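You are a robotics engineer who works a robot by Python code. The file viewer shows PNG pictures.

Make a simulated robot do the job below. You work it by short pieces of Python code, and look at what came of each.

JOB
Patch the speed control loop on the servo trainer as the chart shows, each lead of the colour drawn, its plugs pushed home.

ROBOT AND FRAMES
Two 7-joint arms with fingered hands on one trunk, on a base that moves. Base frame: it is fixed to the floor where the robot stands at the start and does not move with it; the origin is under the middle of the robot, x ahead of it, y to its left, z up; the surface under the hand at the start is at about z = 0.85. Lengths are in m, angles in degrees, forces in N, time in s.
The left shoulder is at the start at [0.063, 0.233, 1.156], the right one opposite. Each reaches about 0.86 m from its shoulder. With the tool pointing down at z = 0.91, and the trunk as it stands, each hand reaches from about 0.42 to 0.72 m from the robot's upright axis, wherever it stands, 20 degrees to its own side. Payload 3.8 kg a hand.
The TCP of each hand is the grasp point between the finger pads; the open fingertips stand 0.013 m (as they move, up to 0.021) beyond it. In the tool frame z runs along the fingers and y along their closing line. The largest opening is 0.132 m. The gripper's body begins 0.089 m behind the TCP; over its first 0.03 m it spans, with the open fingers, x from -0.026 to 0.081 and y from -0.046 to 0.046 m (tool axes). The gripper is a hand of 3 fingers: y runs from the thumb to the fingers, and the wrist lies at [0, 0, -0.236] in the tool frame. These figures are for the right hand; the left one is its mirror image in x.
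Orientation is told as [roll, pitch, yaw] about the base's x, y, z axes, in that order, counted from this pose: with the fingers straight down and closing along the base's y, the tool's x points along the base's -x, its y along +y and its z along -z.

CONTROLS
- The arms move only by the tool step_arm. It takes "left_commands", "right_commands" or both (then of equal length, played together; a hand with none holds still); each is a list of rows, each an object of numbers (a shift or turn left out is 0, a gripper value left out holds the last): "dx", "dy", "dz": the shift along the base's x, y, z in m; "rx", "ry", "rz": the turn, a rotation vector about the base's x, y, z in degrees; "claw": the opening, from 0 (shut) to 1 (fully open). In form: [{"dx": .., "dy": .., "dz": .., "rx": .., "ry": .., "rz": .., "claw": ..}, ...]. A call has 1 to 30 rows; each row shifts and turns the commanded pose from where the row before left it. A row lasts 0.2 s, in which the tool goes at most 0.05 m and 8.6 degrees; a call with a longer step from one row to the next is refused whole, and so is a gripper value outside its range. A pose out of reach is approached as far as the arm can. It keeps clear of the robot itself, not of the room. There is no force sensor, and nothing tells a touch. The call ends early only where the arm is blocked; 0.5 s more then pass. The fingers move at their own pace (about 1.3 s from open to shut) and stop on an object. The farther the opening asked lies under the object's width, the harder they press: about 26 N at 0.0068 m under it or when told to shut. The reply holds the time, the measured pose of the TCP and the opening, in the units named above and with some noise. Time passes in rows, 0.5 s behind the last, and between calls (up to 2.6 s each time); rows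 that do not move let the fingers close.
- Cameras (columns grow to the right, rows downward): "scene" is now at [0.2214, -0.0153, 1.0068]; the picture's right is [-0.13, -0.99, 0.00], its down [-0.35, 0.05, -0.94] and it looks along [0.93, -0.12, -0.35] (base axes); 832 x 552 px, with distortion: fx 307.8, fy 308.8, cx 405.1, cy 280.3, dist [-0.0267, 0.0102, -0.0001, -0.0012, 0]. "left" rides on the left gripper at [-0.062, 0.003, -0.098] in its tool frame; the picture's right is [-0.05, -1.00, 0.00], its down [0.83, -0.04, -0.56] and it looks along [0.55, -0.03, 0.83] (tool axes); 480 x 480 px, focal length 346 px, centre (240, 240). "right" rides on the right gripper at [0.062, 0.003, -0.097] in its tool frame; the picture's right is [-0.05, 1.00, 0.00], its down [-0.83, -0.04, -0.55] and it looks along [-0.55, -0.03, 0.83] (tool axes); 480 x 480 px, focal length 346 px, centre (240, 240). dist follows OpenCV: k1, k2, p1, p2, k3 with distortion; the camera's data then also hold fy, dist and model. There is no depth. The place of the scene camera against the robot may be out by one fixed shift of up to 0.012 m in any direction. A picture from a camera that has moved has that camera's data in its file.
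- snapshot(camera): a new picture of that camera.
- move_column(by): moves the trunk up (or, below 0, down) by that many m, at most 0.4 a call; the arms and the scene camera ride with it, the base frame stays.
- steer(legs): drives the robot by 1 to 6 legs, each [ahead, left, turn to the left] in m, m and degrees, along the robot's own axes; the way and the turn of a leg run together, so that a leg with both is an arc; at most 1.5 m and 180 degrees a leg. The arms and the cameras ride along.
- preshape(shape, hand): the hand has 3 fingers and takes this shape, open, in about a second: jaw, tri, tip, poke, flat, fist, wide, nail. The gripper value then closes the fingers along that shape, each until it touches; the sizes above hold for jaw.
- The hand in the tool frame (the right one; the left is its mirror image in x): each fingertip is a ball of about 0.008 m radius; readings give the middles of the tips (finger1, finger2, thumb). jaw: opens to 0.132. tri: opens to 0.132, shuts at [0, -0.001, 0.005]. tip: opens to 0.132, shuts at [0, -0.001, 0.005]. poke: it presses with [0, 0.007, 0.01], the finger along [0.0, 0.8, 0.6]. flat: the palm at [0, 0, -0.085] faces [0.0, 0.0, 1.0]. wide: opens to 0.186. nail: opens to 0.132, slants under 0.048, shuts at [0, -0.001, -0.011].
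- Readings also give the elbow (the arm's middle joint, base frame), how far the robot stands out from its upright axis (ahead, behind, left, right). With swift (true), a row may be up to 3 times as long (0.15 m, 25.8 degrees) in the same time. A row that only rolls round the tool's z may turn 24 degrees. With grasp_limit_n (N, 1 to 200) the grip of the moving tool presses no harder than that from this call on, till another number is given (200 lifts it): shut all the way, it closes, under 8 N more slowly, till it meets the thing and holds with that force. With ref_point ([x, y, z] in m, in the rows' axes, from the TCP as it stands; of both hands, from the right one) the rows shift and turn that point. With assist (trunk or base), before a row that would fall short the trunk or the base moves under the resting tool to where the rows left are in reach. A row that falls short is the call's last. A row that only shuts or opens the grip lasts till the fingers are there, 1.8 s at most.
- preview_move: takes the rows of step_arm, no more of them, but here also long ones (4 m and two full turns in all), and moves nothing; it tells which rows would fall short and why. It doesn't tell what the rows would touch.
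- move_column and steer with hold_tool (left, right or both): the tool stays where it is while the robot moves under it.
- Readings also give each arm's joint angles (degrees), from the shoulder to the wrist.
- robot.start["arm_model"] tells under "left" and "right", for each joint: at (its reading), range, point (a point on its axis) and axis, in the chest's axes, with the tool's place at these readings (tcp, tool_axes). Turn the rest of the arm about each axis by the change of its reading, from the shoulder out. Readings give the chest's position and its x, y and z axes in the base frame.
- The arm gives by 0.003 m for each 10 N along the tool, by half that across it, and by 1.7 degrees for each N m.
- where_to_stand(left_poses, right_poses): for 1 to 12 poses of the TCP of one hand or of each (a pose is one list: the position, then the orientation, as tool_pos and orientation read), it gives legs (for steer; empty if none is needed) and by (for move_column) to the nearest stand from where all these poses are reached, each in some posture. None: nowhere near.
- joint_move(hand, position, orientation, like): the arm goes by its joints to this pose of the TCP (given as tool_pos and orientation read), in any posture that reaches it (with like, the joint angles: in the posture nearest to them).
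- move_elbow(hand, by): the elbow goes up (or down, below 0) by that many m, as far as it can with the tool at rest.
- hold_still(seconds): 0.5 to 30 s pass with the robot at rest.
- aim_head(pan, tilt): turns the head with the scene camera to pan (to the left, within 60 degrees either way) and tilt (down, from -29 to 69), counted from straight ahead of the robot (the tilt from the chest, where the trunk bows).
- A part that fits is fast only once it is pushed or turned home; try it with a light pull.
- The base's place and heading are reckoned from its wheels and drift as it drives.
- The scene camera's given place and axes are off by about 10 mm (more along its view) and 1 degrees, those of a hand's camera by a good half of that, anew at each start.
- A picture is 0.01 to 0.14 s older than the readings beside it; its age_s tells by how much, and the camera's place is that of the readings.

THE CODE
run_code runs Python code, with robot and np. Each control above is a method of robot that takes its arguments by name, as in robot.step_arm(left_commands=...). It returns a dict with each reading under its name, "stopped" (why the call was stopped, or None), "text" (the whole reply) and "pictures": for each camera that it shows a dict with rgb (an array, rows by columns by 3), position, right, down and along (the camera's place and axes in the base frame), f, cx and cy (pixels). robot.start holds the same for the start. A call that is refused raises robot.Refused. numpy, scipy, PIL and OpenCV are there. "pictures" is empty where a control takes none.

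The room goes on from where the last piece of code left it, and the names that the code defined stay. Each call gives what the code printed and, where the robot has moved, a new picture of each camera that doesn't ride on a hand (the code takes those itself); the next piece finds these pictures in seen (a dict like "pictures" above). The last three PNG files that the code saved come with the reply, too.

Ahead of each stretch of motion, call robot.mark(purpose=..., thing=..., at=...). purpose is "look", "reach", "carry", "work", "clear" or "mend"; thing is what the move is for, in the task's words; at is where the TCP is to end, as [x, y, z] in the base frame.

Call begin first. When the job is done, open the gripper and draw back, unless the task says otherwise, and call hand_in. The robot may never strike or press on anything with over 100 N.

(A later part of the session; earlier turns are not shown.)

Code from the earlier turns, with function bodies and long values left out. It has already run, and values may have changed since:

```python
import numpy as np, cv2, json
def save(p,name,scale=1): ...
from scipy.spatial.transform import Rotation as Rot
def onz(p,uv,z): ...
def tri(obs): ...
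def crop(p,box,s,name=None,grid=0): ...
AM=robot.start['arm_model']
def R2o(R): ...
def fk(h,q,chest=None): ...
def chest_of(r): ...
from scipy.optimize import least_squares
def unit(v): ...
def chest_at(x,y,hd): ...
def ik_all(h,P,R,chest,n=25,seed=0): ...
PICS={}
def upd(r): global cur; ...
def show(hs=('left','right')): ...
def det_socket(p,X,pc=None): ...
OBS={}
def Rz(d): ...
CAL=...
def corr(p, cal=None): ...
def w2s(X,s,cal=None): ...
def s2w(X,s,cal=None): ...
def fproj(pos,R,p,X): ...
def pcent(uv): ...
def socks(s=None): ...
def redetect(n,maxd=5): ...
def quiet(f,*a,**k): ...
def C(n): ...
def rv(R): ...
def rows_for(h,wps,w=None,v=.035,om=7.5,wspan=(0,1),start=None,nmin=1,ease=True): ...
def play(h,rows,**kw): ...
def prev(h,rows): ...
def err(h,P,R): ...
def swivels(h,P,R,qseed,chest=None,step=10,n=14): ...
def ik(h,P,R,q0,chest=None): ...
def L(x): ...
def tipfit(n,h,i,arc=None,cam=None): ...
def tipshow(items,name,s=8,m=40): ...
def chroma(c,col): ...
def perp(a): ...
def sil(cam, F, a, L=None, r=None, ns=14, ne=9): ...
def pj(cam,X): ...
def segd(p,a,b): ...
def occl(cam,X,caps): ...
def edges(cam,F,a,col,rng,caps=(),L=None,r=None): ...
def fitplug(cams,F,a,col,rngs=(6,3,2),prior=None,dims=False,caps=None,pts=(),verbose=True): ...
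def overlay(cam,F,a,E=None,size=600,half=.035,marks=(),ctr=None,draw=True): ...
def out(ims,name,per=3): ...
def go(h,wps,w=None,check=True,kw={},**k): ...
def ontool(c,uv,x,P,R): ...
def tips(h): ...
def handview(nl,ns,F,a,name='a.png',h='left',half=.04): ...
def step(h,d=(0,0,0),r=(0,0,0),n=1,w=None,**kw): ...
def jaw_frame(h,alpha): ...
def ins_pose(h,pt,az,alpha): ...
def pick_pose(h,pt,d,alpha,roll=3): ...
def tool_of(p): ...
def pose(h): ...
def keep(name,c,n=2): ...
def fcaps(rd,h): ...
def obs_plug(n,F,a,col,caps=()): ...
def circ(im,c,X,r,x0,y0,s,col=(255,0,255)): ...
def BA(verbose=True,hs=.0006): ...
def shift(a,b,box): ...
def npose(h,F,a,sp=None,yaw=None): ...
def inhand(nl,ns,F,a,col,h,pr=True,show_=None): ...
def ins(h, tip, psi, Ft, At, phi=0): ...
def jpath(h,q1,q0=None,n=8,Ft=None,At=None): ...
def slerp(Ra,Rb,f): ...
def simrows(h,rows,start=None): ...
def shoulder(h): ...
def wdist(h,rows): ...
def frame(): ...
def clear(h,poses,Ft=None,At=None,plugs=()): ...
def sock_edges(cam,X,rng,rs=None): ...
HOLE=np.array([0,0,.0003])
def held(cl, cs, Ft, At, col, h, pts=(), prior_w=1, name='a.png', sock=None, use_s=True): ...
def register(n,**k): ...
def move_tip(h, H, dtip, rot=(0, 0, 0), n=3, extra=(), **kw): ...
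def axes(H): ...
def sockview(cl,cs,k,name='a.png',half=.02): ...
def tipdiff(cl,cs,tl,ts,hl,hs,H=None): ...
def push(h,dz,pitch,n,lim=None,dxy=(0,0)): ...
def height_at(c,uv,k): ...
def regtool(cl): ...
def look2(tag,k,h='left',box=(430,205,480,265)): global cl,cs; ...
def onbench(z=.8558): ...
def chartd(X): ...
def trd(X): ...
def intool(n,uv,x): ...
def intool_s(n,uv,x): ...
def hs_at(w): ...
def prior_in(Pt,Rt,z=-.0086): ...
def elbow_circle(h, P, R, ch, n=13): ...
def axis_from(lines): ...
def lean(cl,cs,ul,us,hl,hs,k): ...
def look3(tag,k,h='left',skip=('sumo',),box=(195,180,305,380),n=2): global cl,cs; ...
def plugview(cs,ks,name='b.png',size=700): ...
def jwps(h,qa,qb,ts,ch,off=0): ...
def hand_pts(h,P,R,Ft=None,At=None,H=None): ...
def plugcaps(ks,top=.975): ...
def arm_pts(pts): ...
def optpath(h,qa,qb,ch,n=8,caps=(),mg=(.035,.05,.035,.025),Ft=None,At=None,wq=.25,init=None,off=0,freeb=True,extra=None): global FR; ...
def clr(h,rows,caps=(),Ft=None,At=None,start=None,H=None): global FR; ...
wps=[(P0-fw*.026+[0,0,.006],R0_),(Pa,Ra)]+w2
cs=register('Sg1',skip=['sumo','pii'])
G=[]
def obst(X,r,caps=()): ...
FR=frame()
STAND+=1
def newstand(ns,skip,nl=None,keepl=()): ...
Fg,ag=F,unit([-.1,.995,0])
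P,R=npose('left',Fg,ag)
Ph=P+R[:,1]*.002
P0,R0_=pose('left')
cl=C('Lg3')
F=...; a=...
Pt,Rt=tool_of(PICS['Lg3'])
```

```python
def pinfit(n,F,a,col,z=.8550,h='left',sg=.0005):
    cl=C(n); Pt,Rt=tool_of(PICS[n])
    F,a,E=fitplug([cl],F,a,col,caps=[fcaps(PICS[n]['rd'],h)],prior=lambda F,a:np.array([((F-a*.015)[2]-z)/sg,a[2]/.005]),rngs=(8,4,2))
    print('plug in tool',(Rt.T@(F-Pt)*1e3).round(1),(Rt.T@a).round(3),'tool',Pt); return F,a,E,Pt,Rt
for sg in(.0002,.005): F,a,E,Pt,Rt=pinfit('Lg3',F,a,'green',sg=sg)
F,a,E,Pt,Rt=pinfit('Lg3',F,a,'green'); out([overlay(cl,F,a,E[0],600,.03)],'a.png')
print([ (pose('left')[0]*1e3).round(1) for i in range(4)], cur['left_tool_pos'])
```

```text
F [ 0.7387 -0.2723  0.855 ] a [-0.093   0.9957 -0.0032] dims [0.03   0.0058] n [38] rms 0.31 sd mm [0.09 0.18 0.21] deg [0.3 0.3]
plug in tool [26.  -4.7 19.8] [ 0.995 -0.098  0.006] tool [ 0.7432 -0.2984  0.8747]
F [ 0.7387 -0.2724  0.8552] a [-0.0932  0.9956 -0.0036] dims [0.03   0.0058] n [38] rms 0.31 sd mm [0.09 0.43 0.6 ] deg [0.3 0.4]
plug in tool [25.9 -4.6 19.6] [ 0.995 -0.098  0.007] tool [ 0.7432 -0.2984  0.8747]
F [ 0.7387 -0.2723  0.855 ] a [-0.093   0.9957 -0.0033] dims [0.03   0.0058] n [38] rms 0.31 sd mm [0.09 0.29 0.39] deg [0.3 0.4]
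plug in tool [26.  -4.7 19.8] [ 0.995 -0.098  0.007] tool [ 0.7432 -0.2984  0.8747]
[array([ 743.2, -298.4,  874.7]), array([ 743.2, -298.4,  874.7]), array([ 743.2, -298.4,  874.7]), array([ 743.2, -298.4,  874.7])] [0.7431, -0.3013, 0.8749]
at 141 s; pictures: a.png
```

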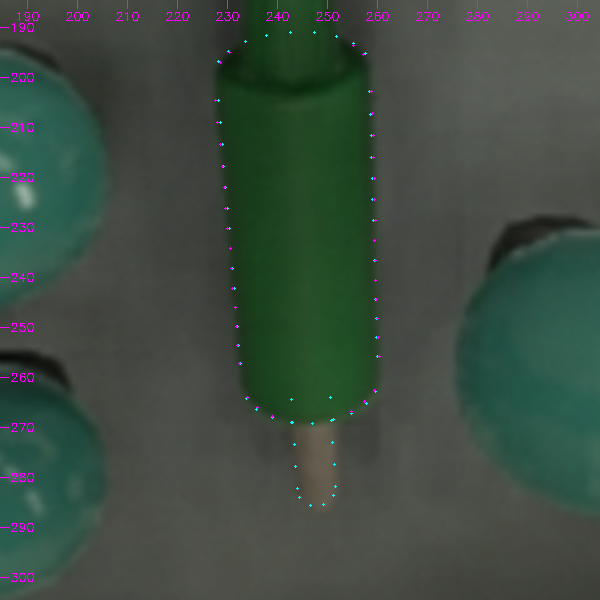

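```python
def trows(Rt,ds):
    return [dict(zip(('dx','dy','dz'),map(float,Rt@np.array([x,y,0])*1e-3+[0,0,-z*1e-3]))) for x,y,z in ds]
r=play('left',trows(Rt,[(1.5,.5,8),(1,.7,9),(0,.3,5),(0,3.5,1.5),(0,3,2.5),(0,0,3.5)])); show(['left'])
keep('Lg4','left',1)
r=play('left',[dict(claw=0.)],grasp_limit_n=5); show(['left'])
keep('Lg5','left',1)
out([crop(PICS[n],(140,140,420,360),3,None,20) for n in ('Lg4','Lg5')],'a.png')
```

```text
t 142.6 stopped None base [0.1166, -0.3721, -4.9] chest [0.1329, -0.3758, 1.1371] head [4.9, 25.0]
left [0.7499, -0.2987, 0.8465] [-0.1, 0.1, -90.2] w 0.0214 q [110.5, 36.5, -103.8, 55.6, -67.5, 70.7, -137.9] elb [0.5216, -0.1261, 1.1731] 
   tips [[-0.013, 0.018, -0.0108], [0.0117, 0.0191, -0.0103], [0.0001, -0.0199, -0.0123]]
t 143.3 stopped None base [0.1167, -0.3721, -4.9] chest [0.1331, -0.3758, 1.1371] head [4.9, 25.0]
left [0.7499, -0.2987, 0.8464] [-0.1, 0.1, -90.2] w 0.0104 q [110.5, 36.5, -103.8, 55.6, -67.5, 70.7, -137.9] elb [0.5216, -0.1261, 1.1731] 
   tips [[-0.0118, 0.012, -0.0109], [0.0117, 0.0113, -0.0108], [0.0003, -0.0141, -0.0114]]
at 143 s; pictures: scene, a.png
```

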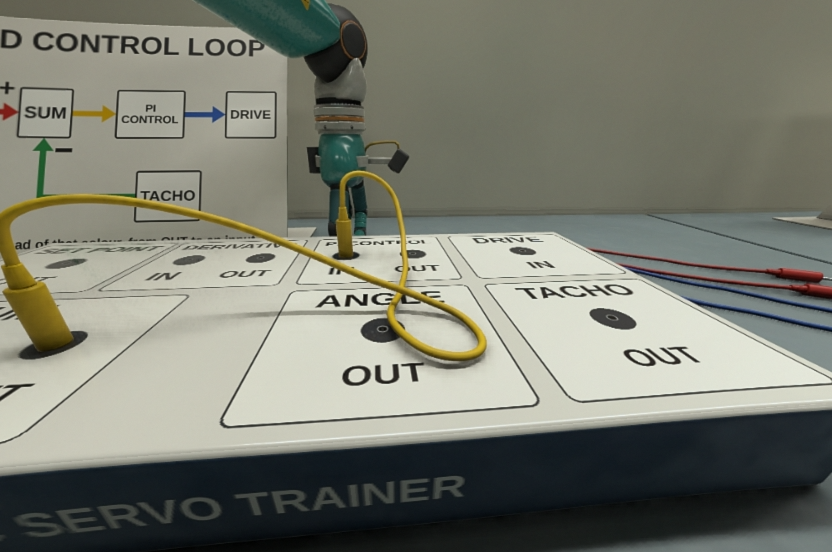

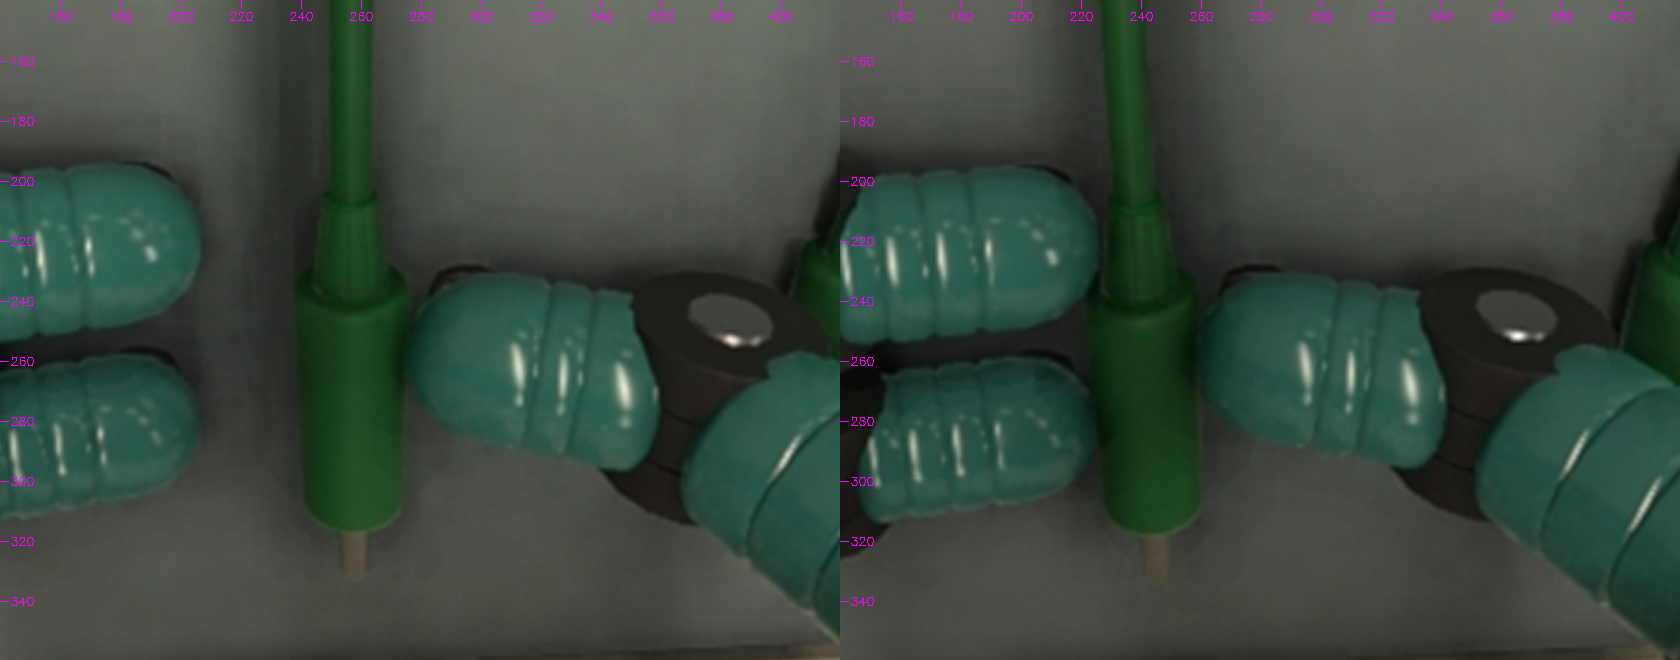

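```python
robot.mark(purpose='carry',thing='first plug of the green lead to SUM -',at=[0.448,-0.165,0.965])
r=play('left',[dict(dz=z) for z in (.003,.005,.007,.008,.008)]); show(['left'])
keep('Lg6','left',2); out([crop(PICS[n],(140,140,360,360),3,None,20) for n in ('Lg6','L13')],'a.png')
ch=chest_of(cur); Hh=socks()['summ']+HOLE; Ft=np.array([.0238,-.003,-.007]); At=unit([.993,-.116,0])
def family(h,P,R,ch,n=30):
    sol=ik_all(h,P,R,ch,n); o=[]
    for m,q,e in sol:
        if (q[4]+q[6])*(1 if h=='left' else -1)<0 and e[2]>.98: o.append((m,q,e))
    for m,q,e in o[:2]: print('   %3d'%m,q.round(),e.round(2))
    return o
for psi in(-75,-60,-45,-30):
    Pf,Rf=ins('left',Hh-[0,0,.0137],psi,Ft,At,6); print(psi); family('left',Pf,Rf,ch)
```

```text
t 144.7 stopped None base [0.1167, -0.3721, -4.9] chest [0.1332, -0.3758, 1.1371] head [4.9, 25.0]
left [0.7501, -0.2988, 0.8772] [-0.1, 0.1, -90.2] w 0.007 q [113.0, 38.0, -102.8, 56.7, -66.9, 73.3, -137.6] elb [0.521, -0.1225, 1.187] 
   tips [[-0.0122, 0.0106, -0.0112], [0.0118, 0.0106, -0.0112], [0.0001, -0.0127, -0.0125]]
-75
-60
    10 [   3.  107.  -44.  134. -123.  -47. -101.] [0.25 0.17 1.2 ]
-45
     3 [ -27.   97.  -16.  141. -102.  -41. -124.] [0.2  0.19 1.16]
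     2 [ -13.  103.  -33.  142. -100.  -48. -126.] [0.23 0.18 1.18]
-30
at 145 s; pictures: scene, a.png
```

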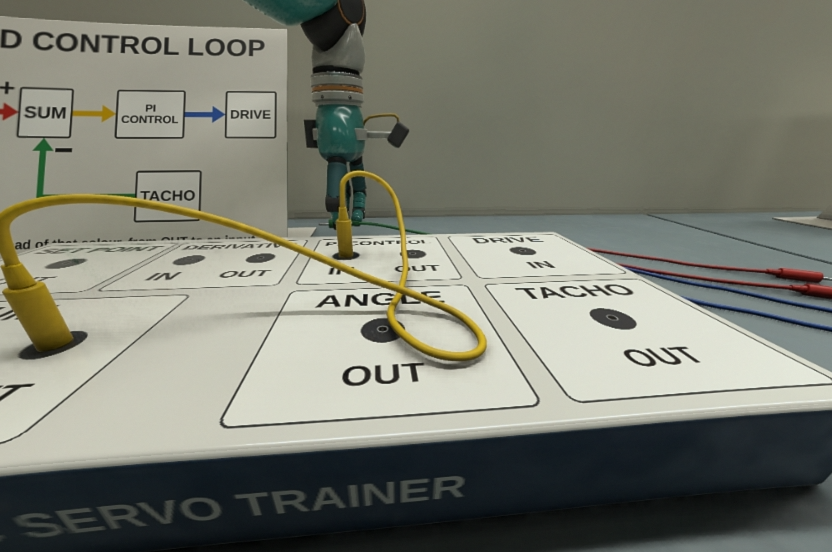

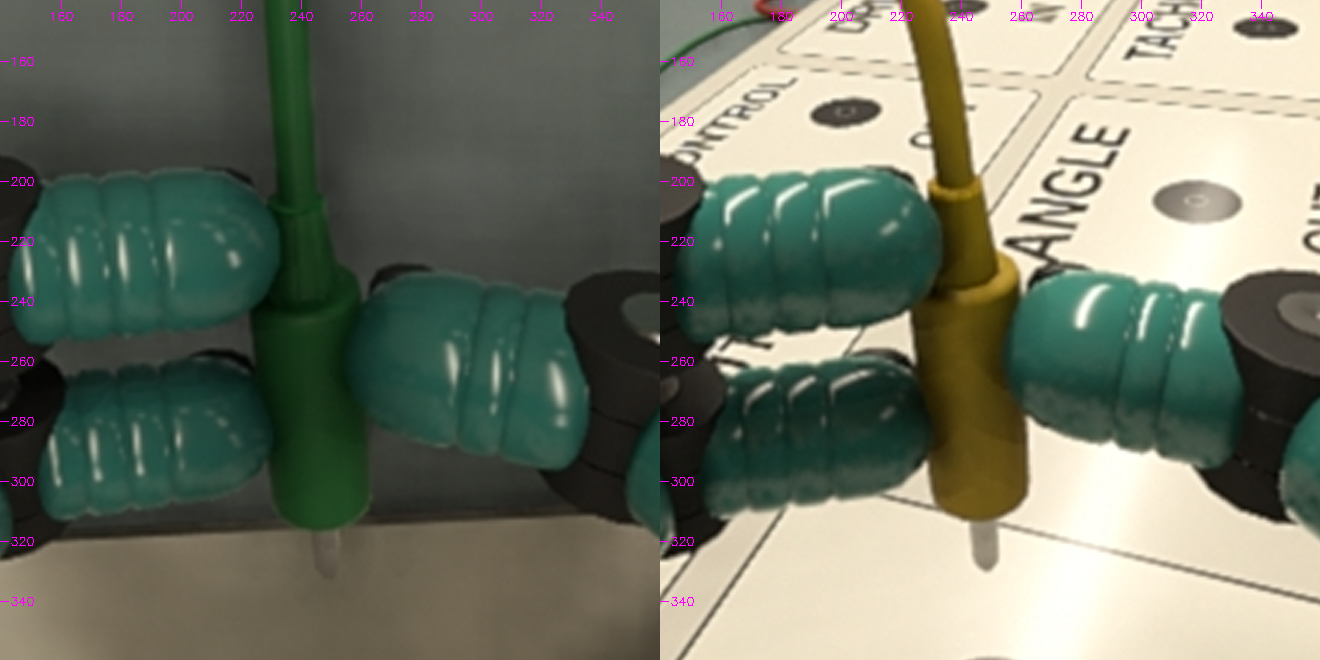

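```python
def best_q(h,P,R,ch,zmin=1.04):
    rg=np.array(AM[h]['range']); sg=1 if h=='left' else -1; best=(-99,None,None)
    for seed in ([90,65,-95,120,-120,-30,-85],):
        q0=np.array(seed,float)*(np.ones(7) if h=='left' else MIR)
        def f(q):
            p,r,pts=fk(h,q,ch); m=np.minimum(q-rg[:,0],rg[:,1]-q)
            return np.r_[(p-P)*300,Rot.from_matrix(r@R.T).as_rotvec()*60,np.maximum(0,40-m)*.02,max(0,zmin-pts[3][2])*30,max(0,pts[3][2]-1.14)*5]
        q=least_squares(f,q0,max_nfev=30,x_scale=30).x; p,r,pts=fk(h,q,ch)
        m=np.min(np.minimum(q-rg[:,0],rg[:,1]-q)) if np.linalg.norm(p-P)<.002 else -50
        if m>best[0]: best=(m,q,pts[3])
    return best
print(AM['right']['range'],AM['right']['at'],AM['left']['at'])
def head_at(x,y,hd): return np.array([x,y,1.])+Rz(hd)@np.array([.219,.011,0])
for x,y,hd in [(.06,-.3,-5),(.06,-.25,-5),(.06,-.2,-5),(.09,-.28,15),(.06,-.28,5),(.06,-.22,5),(.09,-.22,5),(.09,-.17,5),(.11,-.3,20)]:
    c_=chest_at(x,y,hd); hv=Hh-head_at(x,y,hd); az=np.degrees(np.arctan2(hv[1],hv[0]))
    for psi in(-55,-68):
        Pf,Rf=ins('left',Hh-[0,0,.0137],psi,Ft,At,6); m,q,e=best_q('left',Pf,Rf,c_); print((x,y,hd),psi,'sep %.0f'%(az-psi),'m %.0f'%m,q.round(),e.round(2))
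```

```text
[[-66.0, 170.0], [-23.0, 147.0], [-147.0, 147.0], [2.0, 144.0], [-164.0, 164.0], [-115.0, 115.0], [-172.0, 172.0]] [28.72, 112.08, 12.18, 88.98, -67.76, 110.75, 101.99] [127.8, 34.48, -55.53, 90.74, -65.91, 111.35, 3.12]
(0.06, -0.3, -5) -55 sep 96 m 7 [  10.   84.  -34.  137.  -98.  -18. -124.] [0.18 0.26 1.08]
(0.06, -0.3, -5) -68 sep 109 m 14 [  49.   95.  -75.  130. -125.  -32.  -92.] [0.25 0.24 1.14]
(0.06, -0.25, -5) -55 sep 85 m 4 [  76.   84. -109.  140.  -76.  -46. -143.] [0.32 0.26 1.13]
(0.06, -0.25, -5) -68 sep 98 m 11 [  78.   87. -106.  133. -103.  -35. -115.] [0.31 0.26 1.15]
(0.06, -0.2, -5) -55 sep 71 m 3 [  84.   72. -115.  141.  -64.  -54. -152.] [0.37 0.26 1.12]
(0.06, -0.2, -5) -68 sep 84 m 10 [  44.   76.  -61.  134.  -85.  -13. -136.] [0.28 0.32 1.05]
(0.09, -0.28, 15) -55 sep 74 m 13 [  86.   70. -107.  131.  -83.  -33. -131.] [0.24 0.25 1.12]
(0.09, -0.28, 15) -68 sep 87 m 21 [  89.   70. -107.  123. -120.  -30.  -93.] [0.24 0.25 1.13]
(0.06, -0.28, 5) -55 sep 83 m 10 [  75.   80.  -99.  134.  -83.  -33. -132.] [0.24 0.26 1.12]
(0.06, -0.28, 5) -68 sep 96 m 19 [  85.   80. -107.  125. -116.  -33.  -97.] [0.26 0.25 1.14]
(0.06, -0.22, 5) -55 sep 65 m 10 [  89.   67. -113.  134.  -66.  -45. -146.] [0.31 0.27 1.12]
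(0.06, -0.22, 5) -68 sep 78 m 17 [  88.   70. -107.  127.  -94.  -31. -117.] [0.3  0.28 1.13]
(0.09, -0.22, 5) -55 sep 67 m 5 [  87.   67. -115.  139.  -66.  -48. -151.] [0.34 0.27 1.11]
(0.09, -0.22, 5) -68 sep 80 m 12 [  85.   72. -107.  132.  -91.  -31. -125.] [0.32 0.29 1.12]
(0.09, -0.17, 5) -55 sep 47 m 6 [  96.   53. -121.  138.  -56.  -60. -153.] [0.4  0.26 1.12]
(0.09, -0.17, 5) -68 sep 60 m 12 [  90.   62. -110.  132.  -74.  -36. -139.] [0.36 0.3  1.11]
(0.11, -0.3, 20) -55 sep 77 m 14 [  87.   69. -107.  130.  -92.  -30. -123.] [0.21 0.24 1.12]
(0.11, -0.3, 20) -68 sep 90 m 23 [  92.   68. -110.  121. -127.  -32.  -86.] [0.23 0.24 1.14]
at 145 s; pictures: none, as the robot has not moved
```

```python
MIR=np.ones(7)
SB=(.082,-.322,14.); c_=chest_at(*SB); hv=Hh-head_at(*SB); print(np.degrees(np.arctan2(hv[1],hv[0])))
Pf,Rf=ins('left',Hh-[0,0,.0137],-71,Ft,At,6); print(best_q('left',Pf,Rf,c_))
P0,R0_=pose('left'); Ph,Rh=ins('left',Hh+[0,0,.03],-71,Ft,At,3)
P1=np.array([.605,-.245,1.0]); R1=slerp(R0_,Rh,.3)
wps=[(P0+[-.004,-.002,.035],R0_),(np.array([.69,-.285,.975]),slerp(R0_,Rh,.1)),(P1,R1)]
caps=plugcaps(['sumo','pii'])+[(np.array([.58,-.33,.975]),np.array([.58,-.38,.96]),.008)]
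rows=rows_for('left',wps,v=.03); prev('left',rows); clr('left',rows,caps,Ft,At)
print('wrist dist after',np.linalg.norm(P1-.236*R1[:,2]-fk('left',np.array(cur['left_joint angles']),c_)[2][1]))
r=go('left',wps,v=.03); keep('Lg7','left',1); save(PICS['Lg7'],'a.png',2)
```

```text
32.191215490372
(np.float64(26.99842172571003), array([  93.1845,   73.9887, -112.8482,  117.0016, -133.9268,  -38.4339,  -78.1451]), array([0.2314, 0.2141, 1.1523]))
9 rows: every row is in reach
left fingertips at the last pose, as now bent (base frame): [[0.613, -0.253, 1.017], [0.612, -0.231, 1.006], [0.589, -0.243, 1.011]]
clear trainer/bench/chart/plugs
 [[ 58  68  72  78  86  88  90  90  90]
 [ 44  71  94 112 125 133 137 138 137]
 [ 24  23  18  22  18  35  59  76  83]
 [ 97  90  77  66  60  55  60  70  76]]
wrist dist after 0.5031081369836554
t 147.0 stopped None base [0.1167, -0.3721, -4.9] chest [0.1332, -0.3759, 1.1373] head [4.9, 25.0]
left [0.6022, -0.2496, 1.0017] [5.3, -25.6, -88.5] w 0.0066 q [120.8, 83.8, -96.7, 114.8, -63.3, 55.0, -123.6] elb [0.3932, 0.0871, 1.2617] 
   tips [[-0.0122, 0.0106, -0.0112], [0.0118, 0.0106, -0.0112], [0.0001, -0.0127, -0.0125]]
err mm [-2.  -2.6  0.7] deg [-0.08  0.29 -0.15]
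at 147 s; pictures: scene, a.png
```

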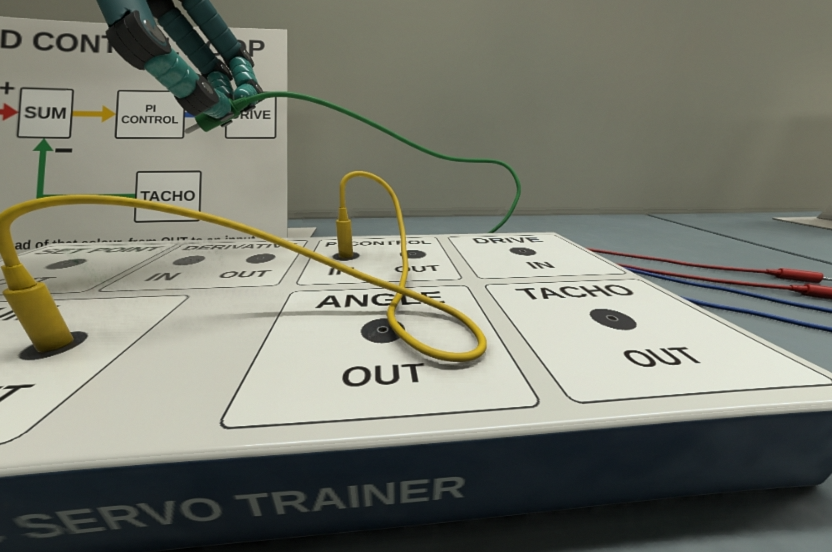

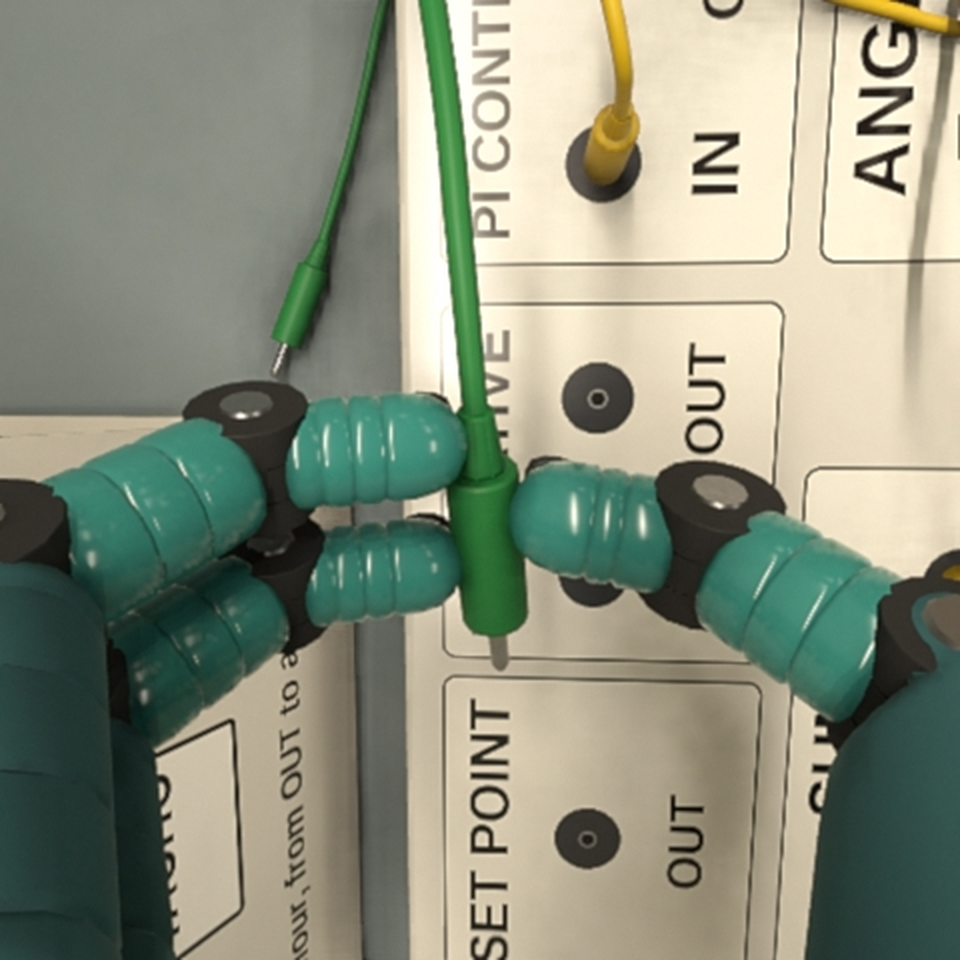

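```python
def leg_to(x,y,hd):
    bx,by,bh=cur['robot x, y, heading']; d=Rz(-(bh+hd)/2)@np.array([x-bx,y-by,0]); return [float(d[0]),float(d[1]),float(hd-bh)]
lg=leg_to(*SB); print(lg)
r=upd(robot.steer(legs=[lg],hold_tool='left')); show(['left'])
STAND+=1; keep('Sg8','scene',2); keep('Lg8','left',2); newstand('Sg8',['sumo','pii','angle','pio'],'Lg8',('setp','dero')); save(PICS['Lg8'],'a.png',2)
```

```text
[-0.030616257536871205, 0.0526948268280291, 18.9]
t 150.8 stopped None base [0.08, -0.3224, 14.2] chest [0.0978, -0.3199, 1.1378] head [4.9, 25.0]
left [0.6033, -0.2441, 1.0012] [5.6, -25.6, -88.1] w 0.0061 q [121.5, 44.3, -91.3, 84.4, -57.4, 58.6, -133.0] elb [0.3638, 0.0608, 1.2464] 
   tips [[-0.0123, 0.0095, -0.0114], [0.0118, 0.0106, -0.0112], [0.0001, -0.0127, -0.0125]]
Sg8 sump [261.21 279.41] d 7.3 a 0.99
Sg8 summ [336.35 288.19] d 7.4 a 0.99
Sg8 setp [353.13 236.44] d 5.6 a 0.92
Sg8 deri [445.5 243.3] d 6.0 a 1.00
Sg8 dero [508.16 248.18] d 6.2 a 0.98
Lg8 setp [295.38 420.06] d 6.2 a 1.02
Lg8 dero [300.77 199.1 ] d 7.6 a 1.00
stands {0: array([0., 0., 0.]), 1: array([ 1.8, -1.2,  1.2]), 2: array([ 1.2, -2.5, -0.6]), 3: array([ 2. , -4.3, -2.3]), 4: array([ 1.1,  0.7, -1.2])}
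at 151 s; pictures: scene, a.png
```

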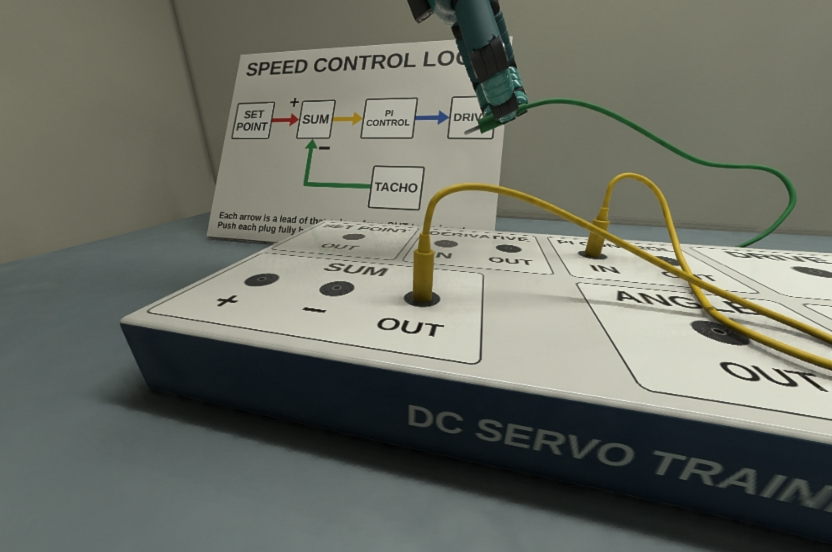

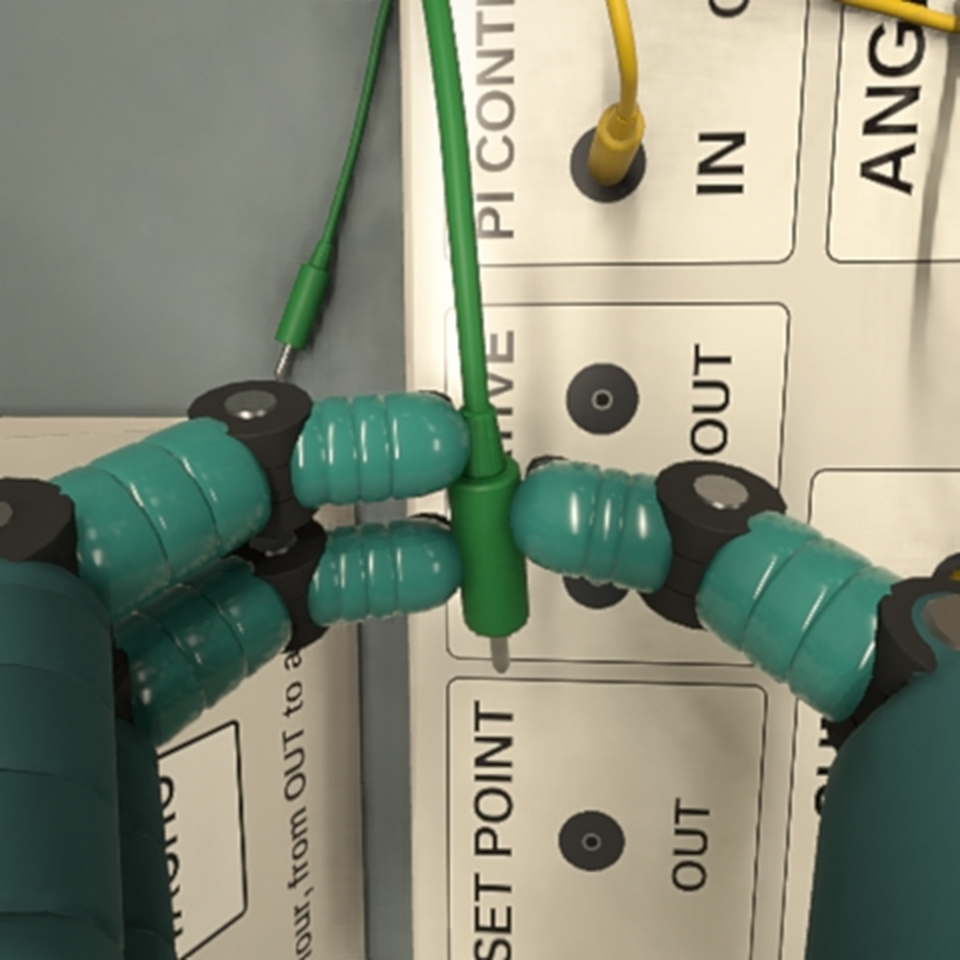

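```python
ch=chest_of(cur); q0=np.array(cur['left_joint angles']); P0,R0_=pose('left'); off=P0-fk('left',q0,ch)[0]; print(off)
Hh=socks()['summ']+HOLE; Ph,Rh=ins('left',Hh+[0,0,.028],-70,Ft,At,3)
qb=ik('left',Ph-off,Rh,[95,76,-112,120,-130,-38,-80],ch)
caps=plugcaps(['sumo','pii'])+[(np.array([.58,-.33,.975]),np.array([.58,-.38,.96]),.008),(np.array([.454,-.214,.972]),np.array([.47,-.28,.965]),.006)]
wps,Q=optpath('left',q0,qb,ch,caps=caps,off=off,wq=.18,Ft=Ft,At=At,mg=(.027,.05,.04,.025))
rows=rows_for('left',wps,v=.025,om=6.5); prev('left',rows); clr('left',rows,caps,Ft,At)
```

```text
[ 0.0025  0.0027 -0.0015]
[ 121.   49.  -95.   90.  -55.   48. -135.] [ 0.603 -0.235  0.99 ] elb [0.35 0.08 1.25]
[ 119.   54.  -97.   96.  -54.   38. -136.] [ 0.601 -0.227  0.981] elb [0.33 0.11 1.24]
[ 116.   59.  -99.  104.  -59.   26. -132.] [ 0.592 -0.219  0.972] elb [0.31 0.13 1.23]
[ 112.   64. -100.  112.  -72.   14. -122.] [ 0.579 -0.208  0.965] elb [0.29 0.16 1.22]
[ 117.   67. -114.  117.  -93.   -6. -102.] [ 0.564 -0.191  0.96 ] elb [0.28 0.17 1.23]
[ 117.   71. -123.  119. -109.  -22.  -89.] [ 0.531 -0.175  0.959] elb [0.26 0.18 1.23]
[ 110.   75. -123.  120. -122.  -33.  -82.] [ 0.491 -0.167  0.962] elb [0.24 0.2  1.21]
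[ 100.   78. -117.  121. -131.  -41.  -78.] [ 0.451 -0.163  0.964] elb [0.22 0.21 1.18]
13 rows: every row is in reach
left fingertips at the last pose, as now bent (base frame): [[0.455, -0.153, 0.979], [0.457, -0.151, 0.955], [0.434, -0.159, 0.964]]
clear trainer/bench/chart/plugs
 [[ 82  71  60  51  44  37  31  29  27  27  27  28  28]
 [130 118 108  99  91  84  79  76  75  75  75  75  76]
 [ 82  79  79  82  88  94 101 113 128 142 157 170 175]
 [ 75  72  62  51  41  31  25  24  24  22  32  36  40]]
at 151 s; pictures: scene
```

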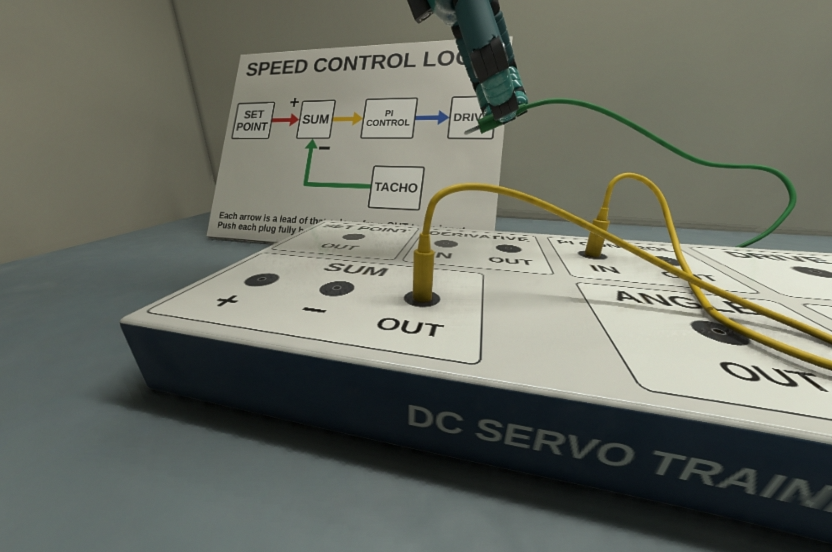

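```python
r=go('left',wps,v=.025,om=6.5)
keep('Lg9','left',2); keep('Sg9','scene',2); save(PICS['Lg9'],'a.png',2)
cl=register('Lg9',skip=['sumo','pii']); cs=register('Sg9',skip=['sumo','pii'])
def tipview(k,name='b.png',up=.03):
    X=socks()[k]+HOLE; ims=[]
    for c in(cl,cs):
        u0,u1=pj(c,np.array([X,X+[0,0,up+.018]])); mm=c['f']/((X-c['position'])@c['along'])*1e-3
        y0,y1=min(u0[1],u1[1])-6*mm,max(u0[1],u1[1])+10*mm; s=max(2,int(900/(y1-y0))); xm=(u0[0]+u1[0])/2; w_=int(640/s)
        b=(int(xm-w_/2),int(y0)); im=crop(c,b+(b[0]+w_,b[1]+900//s+1),s,None,10); ims.append(im[:900]); print('hole px',u0.round(1))
    out(ims,name)
tipview('summ')
```

```text
t 154.6 stopped None base [0.08, -0.3225, 14.2] chest [0.1, -0.3197, 1.1367] head [4.9, 25.0]
left [0.4511, -0.1659, 0.9642] [64.8, -82.7, -135.0] w 0.0039 q [31.4, 58.7, -24.2, 119.7, -45.8, 38.7, -171.8] elb [0.1046, 0.1936, 0.9576] 
   tips [[-0.0123, 0.007, -0.012], [0.0118, 0.0106, -0.0112], [0.0001, -0.012, -0.0118]]
err mm [ 0.4 -1.4 -2. ] deg [ 0.14 -0.02  0.06]
Lg9 reg [ 0.59  1.62 -0.05  0.93  8.9   0.73 -0.01] {'summ': 34, 'angle': 27, 'tacho': 36, 'pio': 36, 'drive': 17} rms 0.27
Sg9 reg [-0.19  0.77 -0.07  0.08  4.19  2.13  0.02] {'sump': 36, 'summ': 36, 'angle': 27, 'setp': 36, 'deri': 36, 'dero': 36, 'drive': 25} rms 0.14
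hole px [249.6 366.7]
hole px [336.2 285.8]
at 155 s; pictures: scene, a.png, b.png
```

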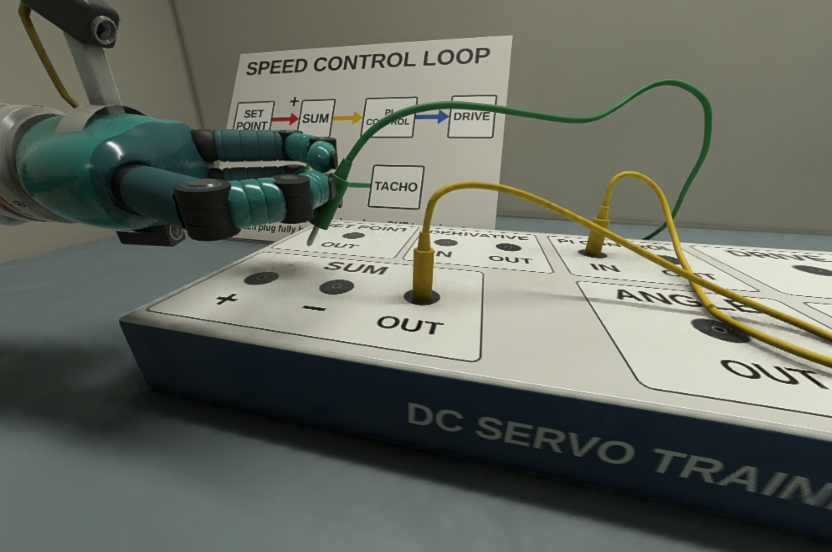

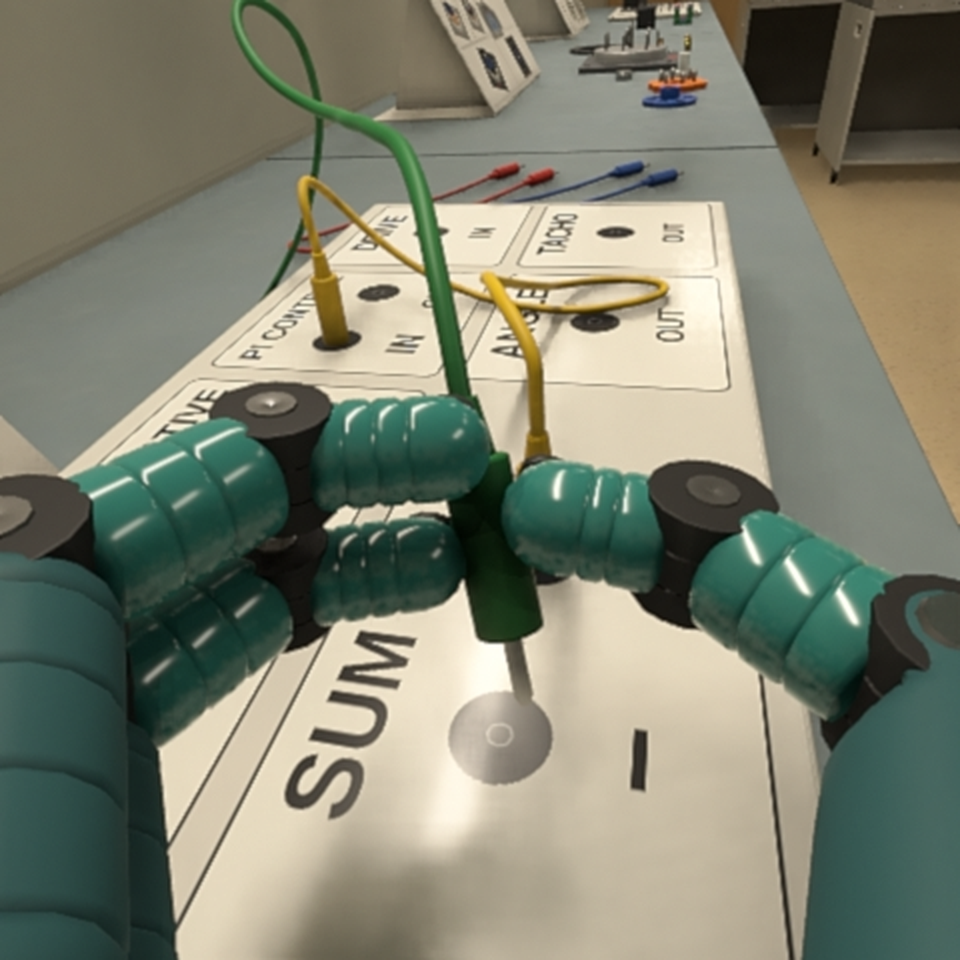

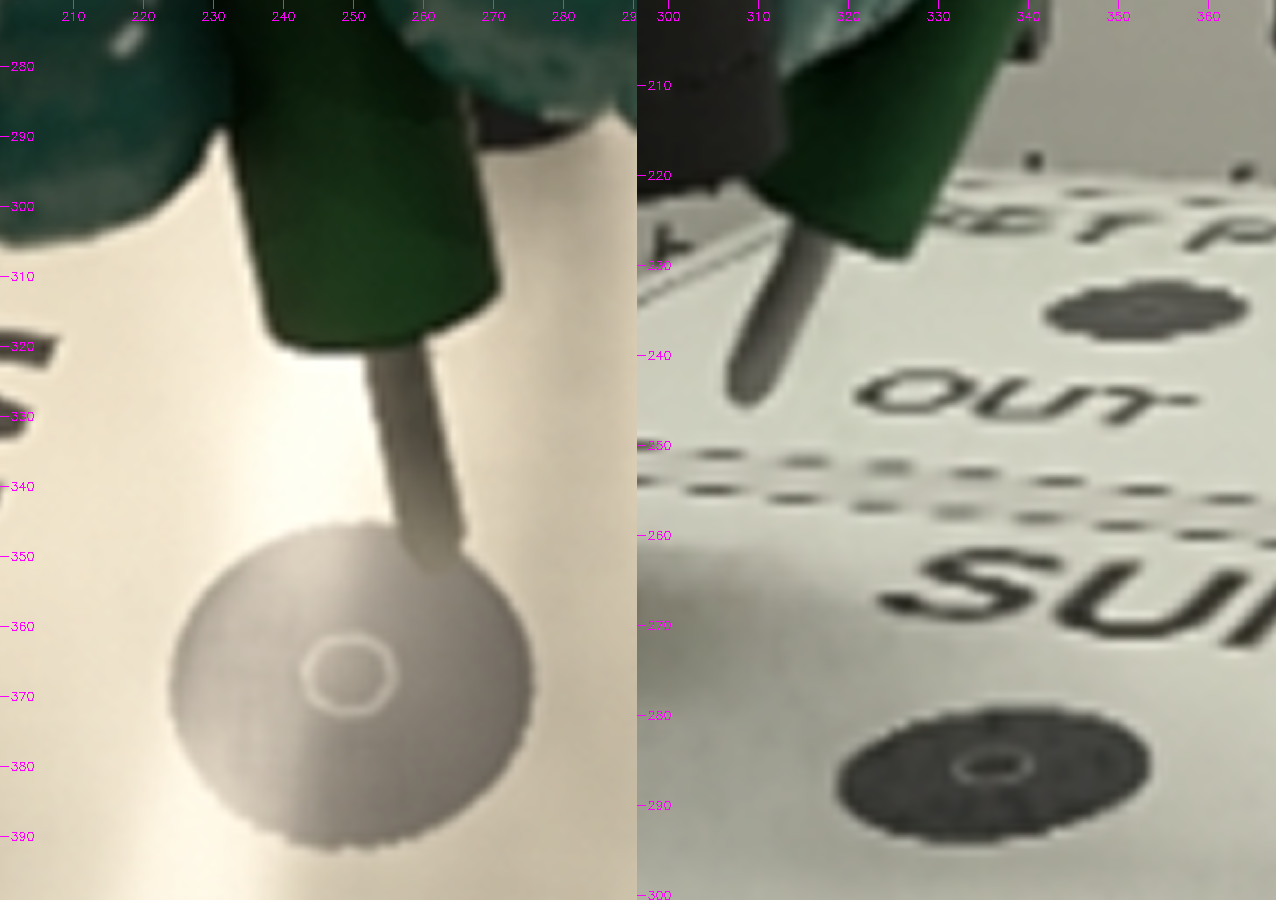

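```python
def pinstate(tl,ts,hl,hs,al,as_):
    d=tipdiff(cl,cs,tl,ts,hl,hs); Pt,Rt=regtool(cl); T,e=tri([(cl,tl),(cs,ts)])
    a=axis_from([(cl,tl,al),(cs,ts,as_)]); fw=unit(Rt[:,2]*[1,1,0]); sd=np.cross([0,0,1],fw); at=Rt.T@a; tt=Rt.T@(T-Pt)
    print('tip: fwd %.2f left %.2f up %.2f mm'%(d@fw*1e3,d@sd*1e3,d[2]*1e3),'| pin points fwd %.1f left %.1f deg'%(np.degrees(np.arcsin(a@fw)),np.degrees(np.arcsin(a@sd))),'| hand pitch %.1f roll %.1f'%(np.degrees(-Rt[2,2]),np.degrees(Rt[2,1])))
    print('in tool: tip',(tt*1e3).round(1),'a',at.round(3),'axis at x=0',((tt-at*tt[0]/at[0])*1e3).round(1),'F dist %.1f'%((tt[0]/at[0]-.012)*1e3))
    return dict(d=d,a=a,T=T,P=Pt,R=Rt,fw=fw,sd=sd,tt=tt,at=at)
out([crop(cl,(190,170,310,370),5,None,10),crop(cs,(290,130,390,255),8,None,10)],'a.png')
S_=pinstate((261,347.5),(309,242.7),(249.5,366.9),(336,285.7),(232,205),(348.5,160))
print(np.mean([cur['left_fingertips']],0))
```

```text
tip-hole mm [-8.9   9.94 28.58] res [-0.2 -0.3 -0.2  0.1] hole vs model [ 448.  -154.8  898.9]
tip: fwd -12.35 left -5.04 up 28.58 mm | pin points fwd -29.0 left -7.6 deg | hand pitch 3.1 roll 6.4
in tool: tip [ 33.1  -9.  -19.8] a [ 0.869 -0.231 -0.438] axis at x=0 [ 0.  -0.2 -3.1] F dist 26.1
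[[-0.0123  0.007  -0.012 ]
 [ 0.0118  0.0106 -0.0112]
 [ 0.0001 -0.012  -0.0118]]
at 155 s; pictures: a.png
```

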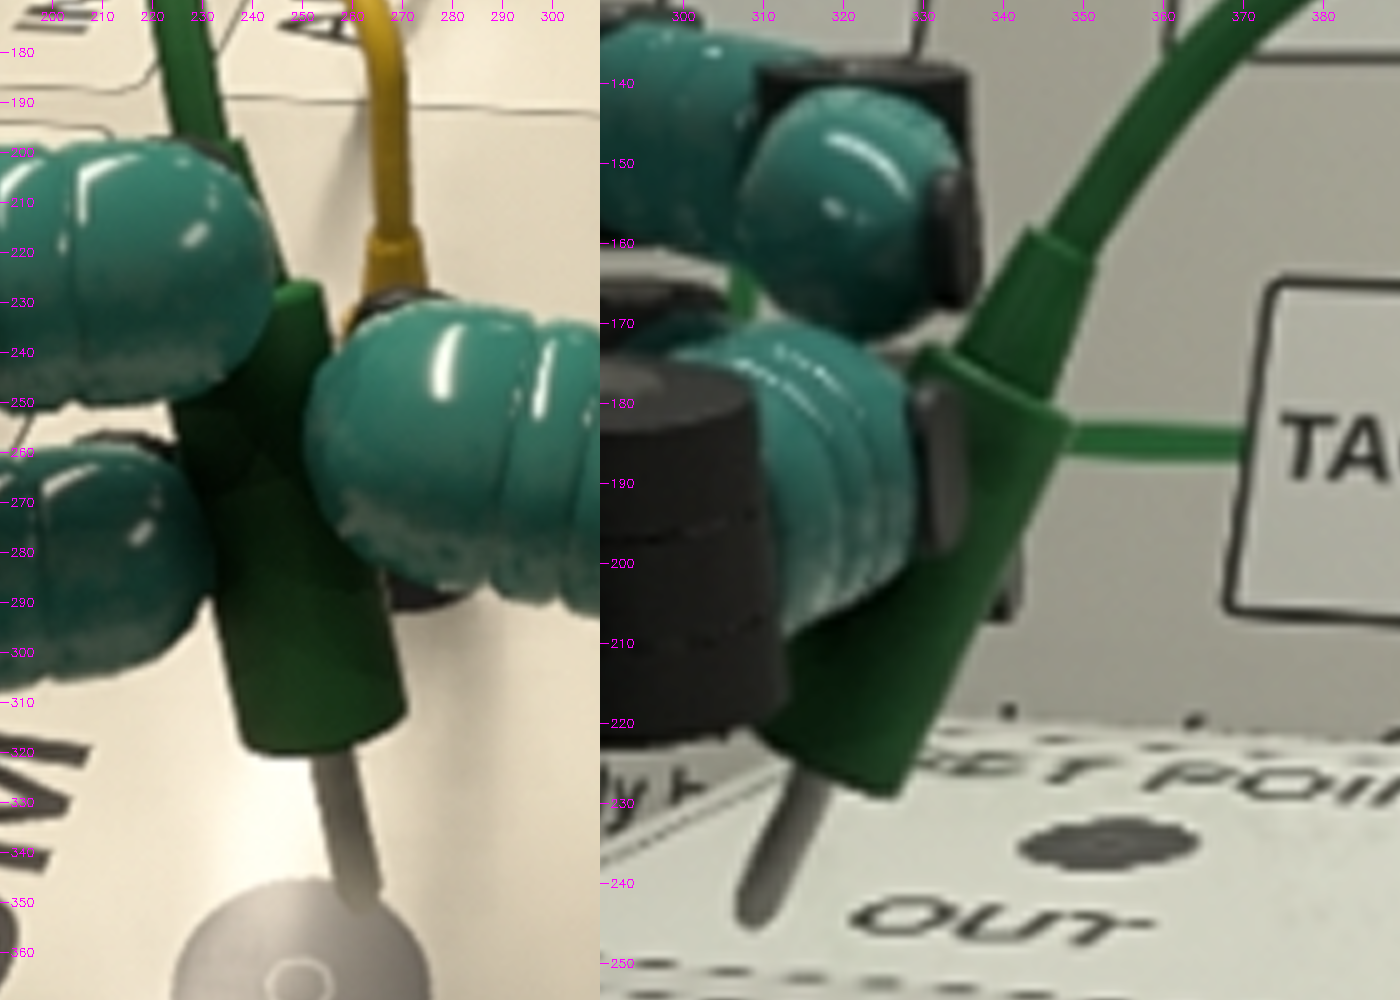

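```python
robot.mark(purpose='work',thing='first plug of the green lead into SUM -',at=[0.450,-0.162,0.918])
dd=-S_['d']+[0,0,.002]
rows=[dict(dx=float(dd[0]*f),dy=float(dd[1]*f),dz=float(dd[2]*g)) for f,g in ((.2,.12),(.35,.25),(.3,.3),(.15,.23),(0,.1))]
t=robot.preview_move(left_commands=rows+[dict(dz=-.02)])['text']; print(t)
if 'fall short' not in t:
    r=play('left',rows); show(['left'])
    keep('Lg10','left',2); keep('Sg10','scene',2)
    cl=register('Lg10',skip=['sumo','pii','summ']); cs=register('Sg10',skip=['sumo','pii','summ']); tipview('summ',up=.012)
```

```text
every row is in reach
left fingertips at the last pose, as now bent (base frame): [[0.46, -0.163, 0.932], [0.466, -0.161, 0.908], [0.444, -0.168, 0.918]]
t 156.6 stopped None base [0.08, -0.3225, 14.2] chest [0.0997, -0.319, 1.136] head [4.9, 25.0]
left [0.4604, -0.1748, 0.9389] [64.8, -82.7, -135.0] w 0.0039 q [29.2, 49.7, -21.2, 116.0, -55.4, 44.2, -168.5] elb [0.1081, 0.1623, 0.918] 
   tips [[-0.0123, 0.007, -0.012], [0.0118, 0.0106, -0.0112], [0.0001, -0.012, -0.0118]]
Lg10 reg [ 0.68  2.17 -0.12 -1.81  5.37  2.61 -0.17] {'angle': 27, 'tacho': 36, 'dero': 32, 'pio': 36, 'drive': 18} rms 0.37
Sg10 reg [-0.09  0.47 -0.06  0.45  3.4   2.15  0.01] {'angle': 27, 'deri': 36, 'dero': 36, 'drive': 25} rms 0.18
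hole px [263.2 354.3]
hole px [336.2 287.1]
at 157 s; pictures: scene, b.png
```

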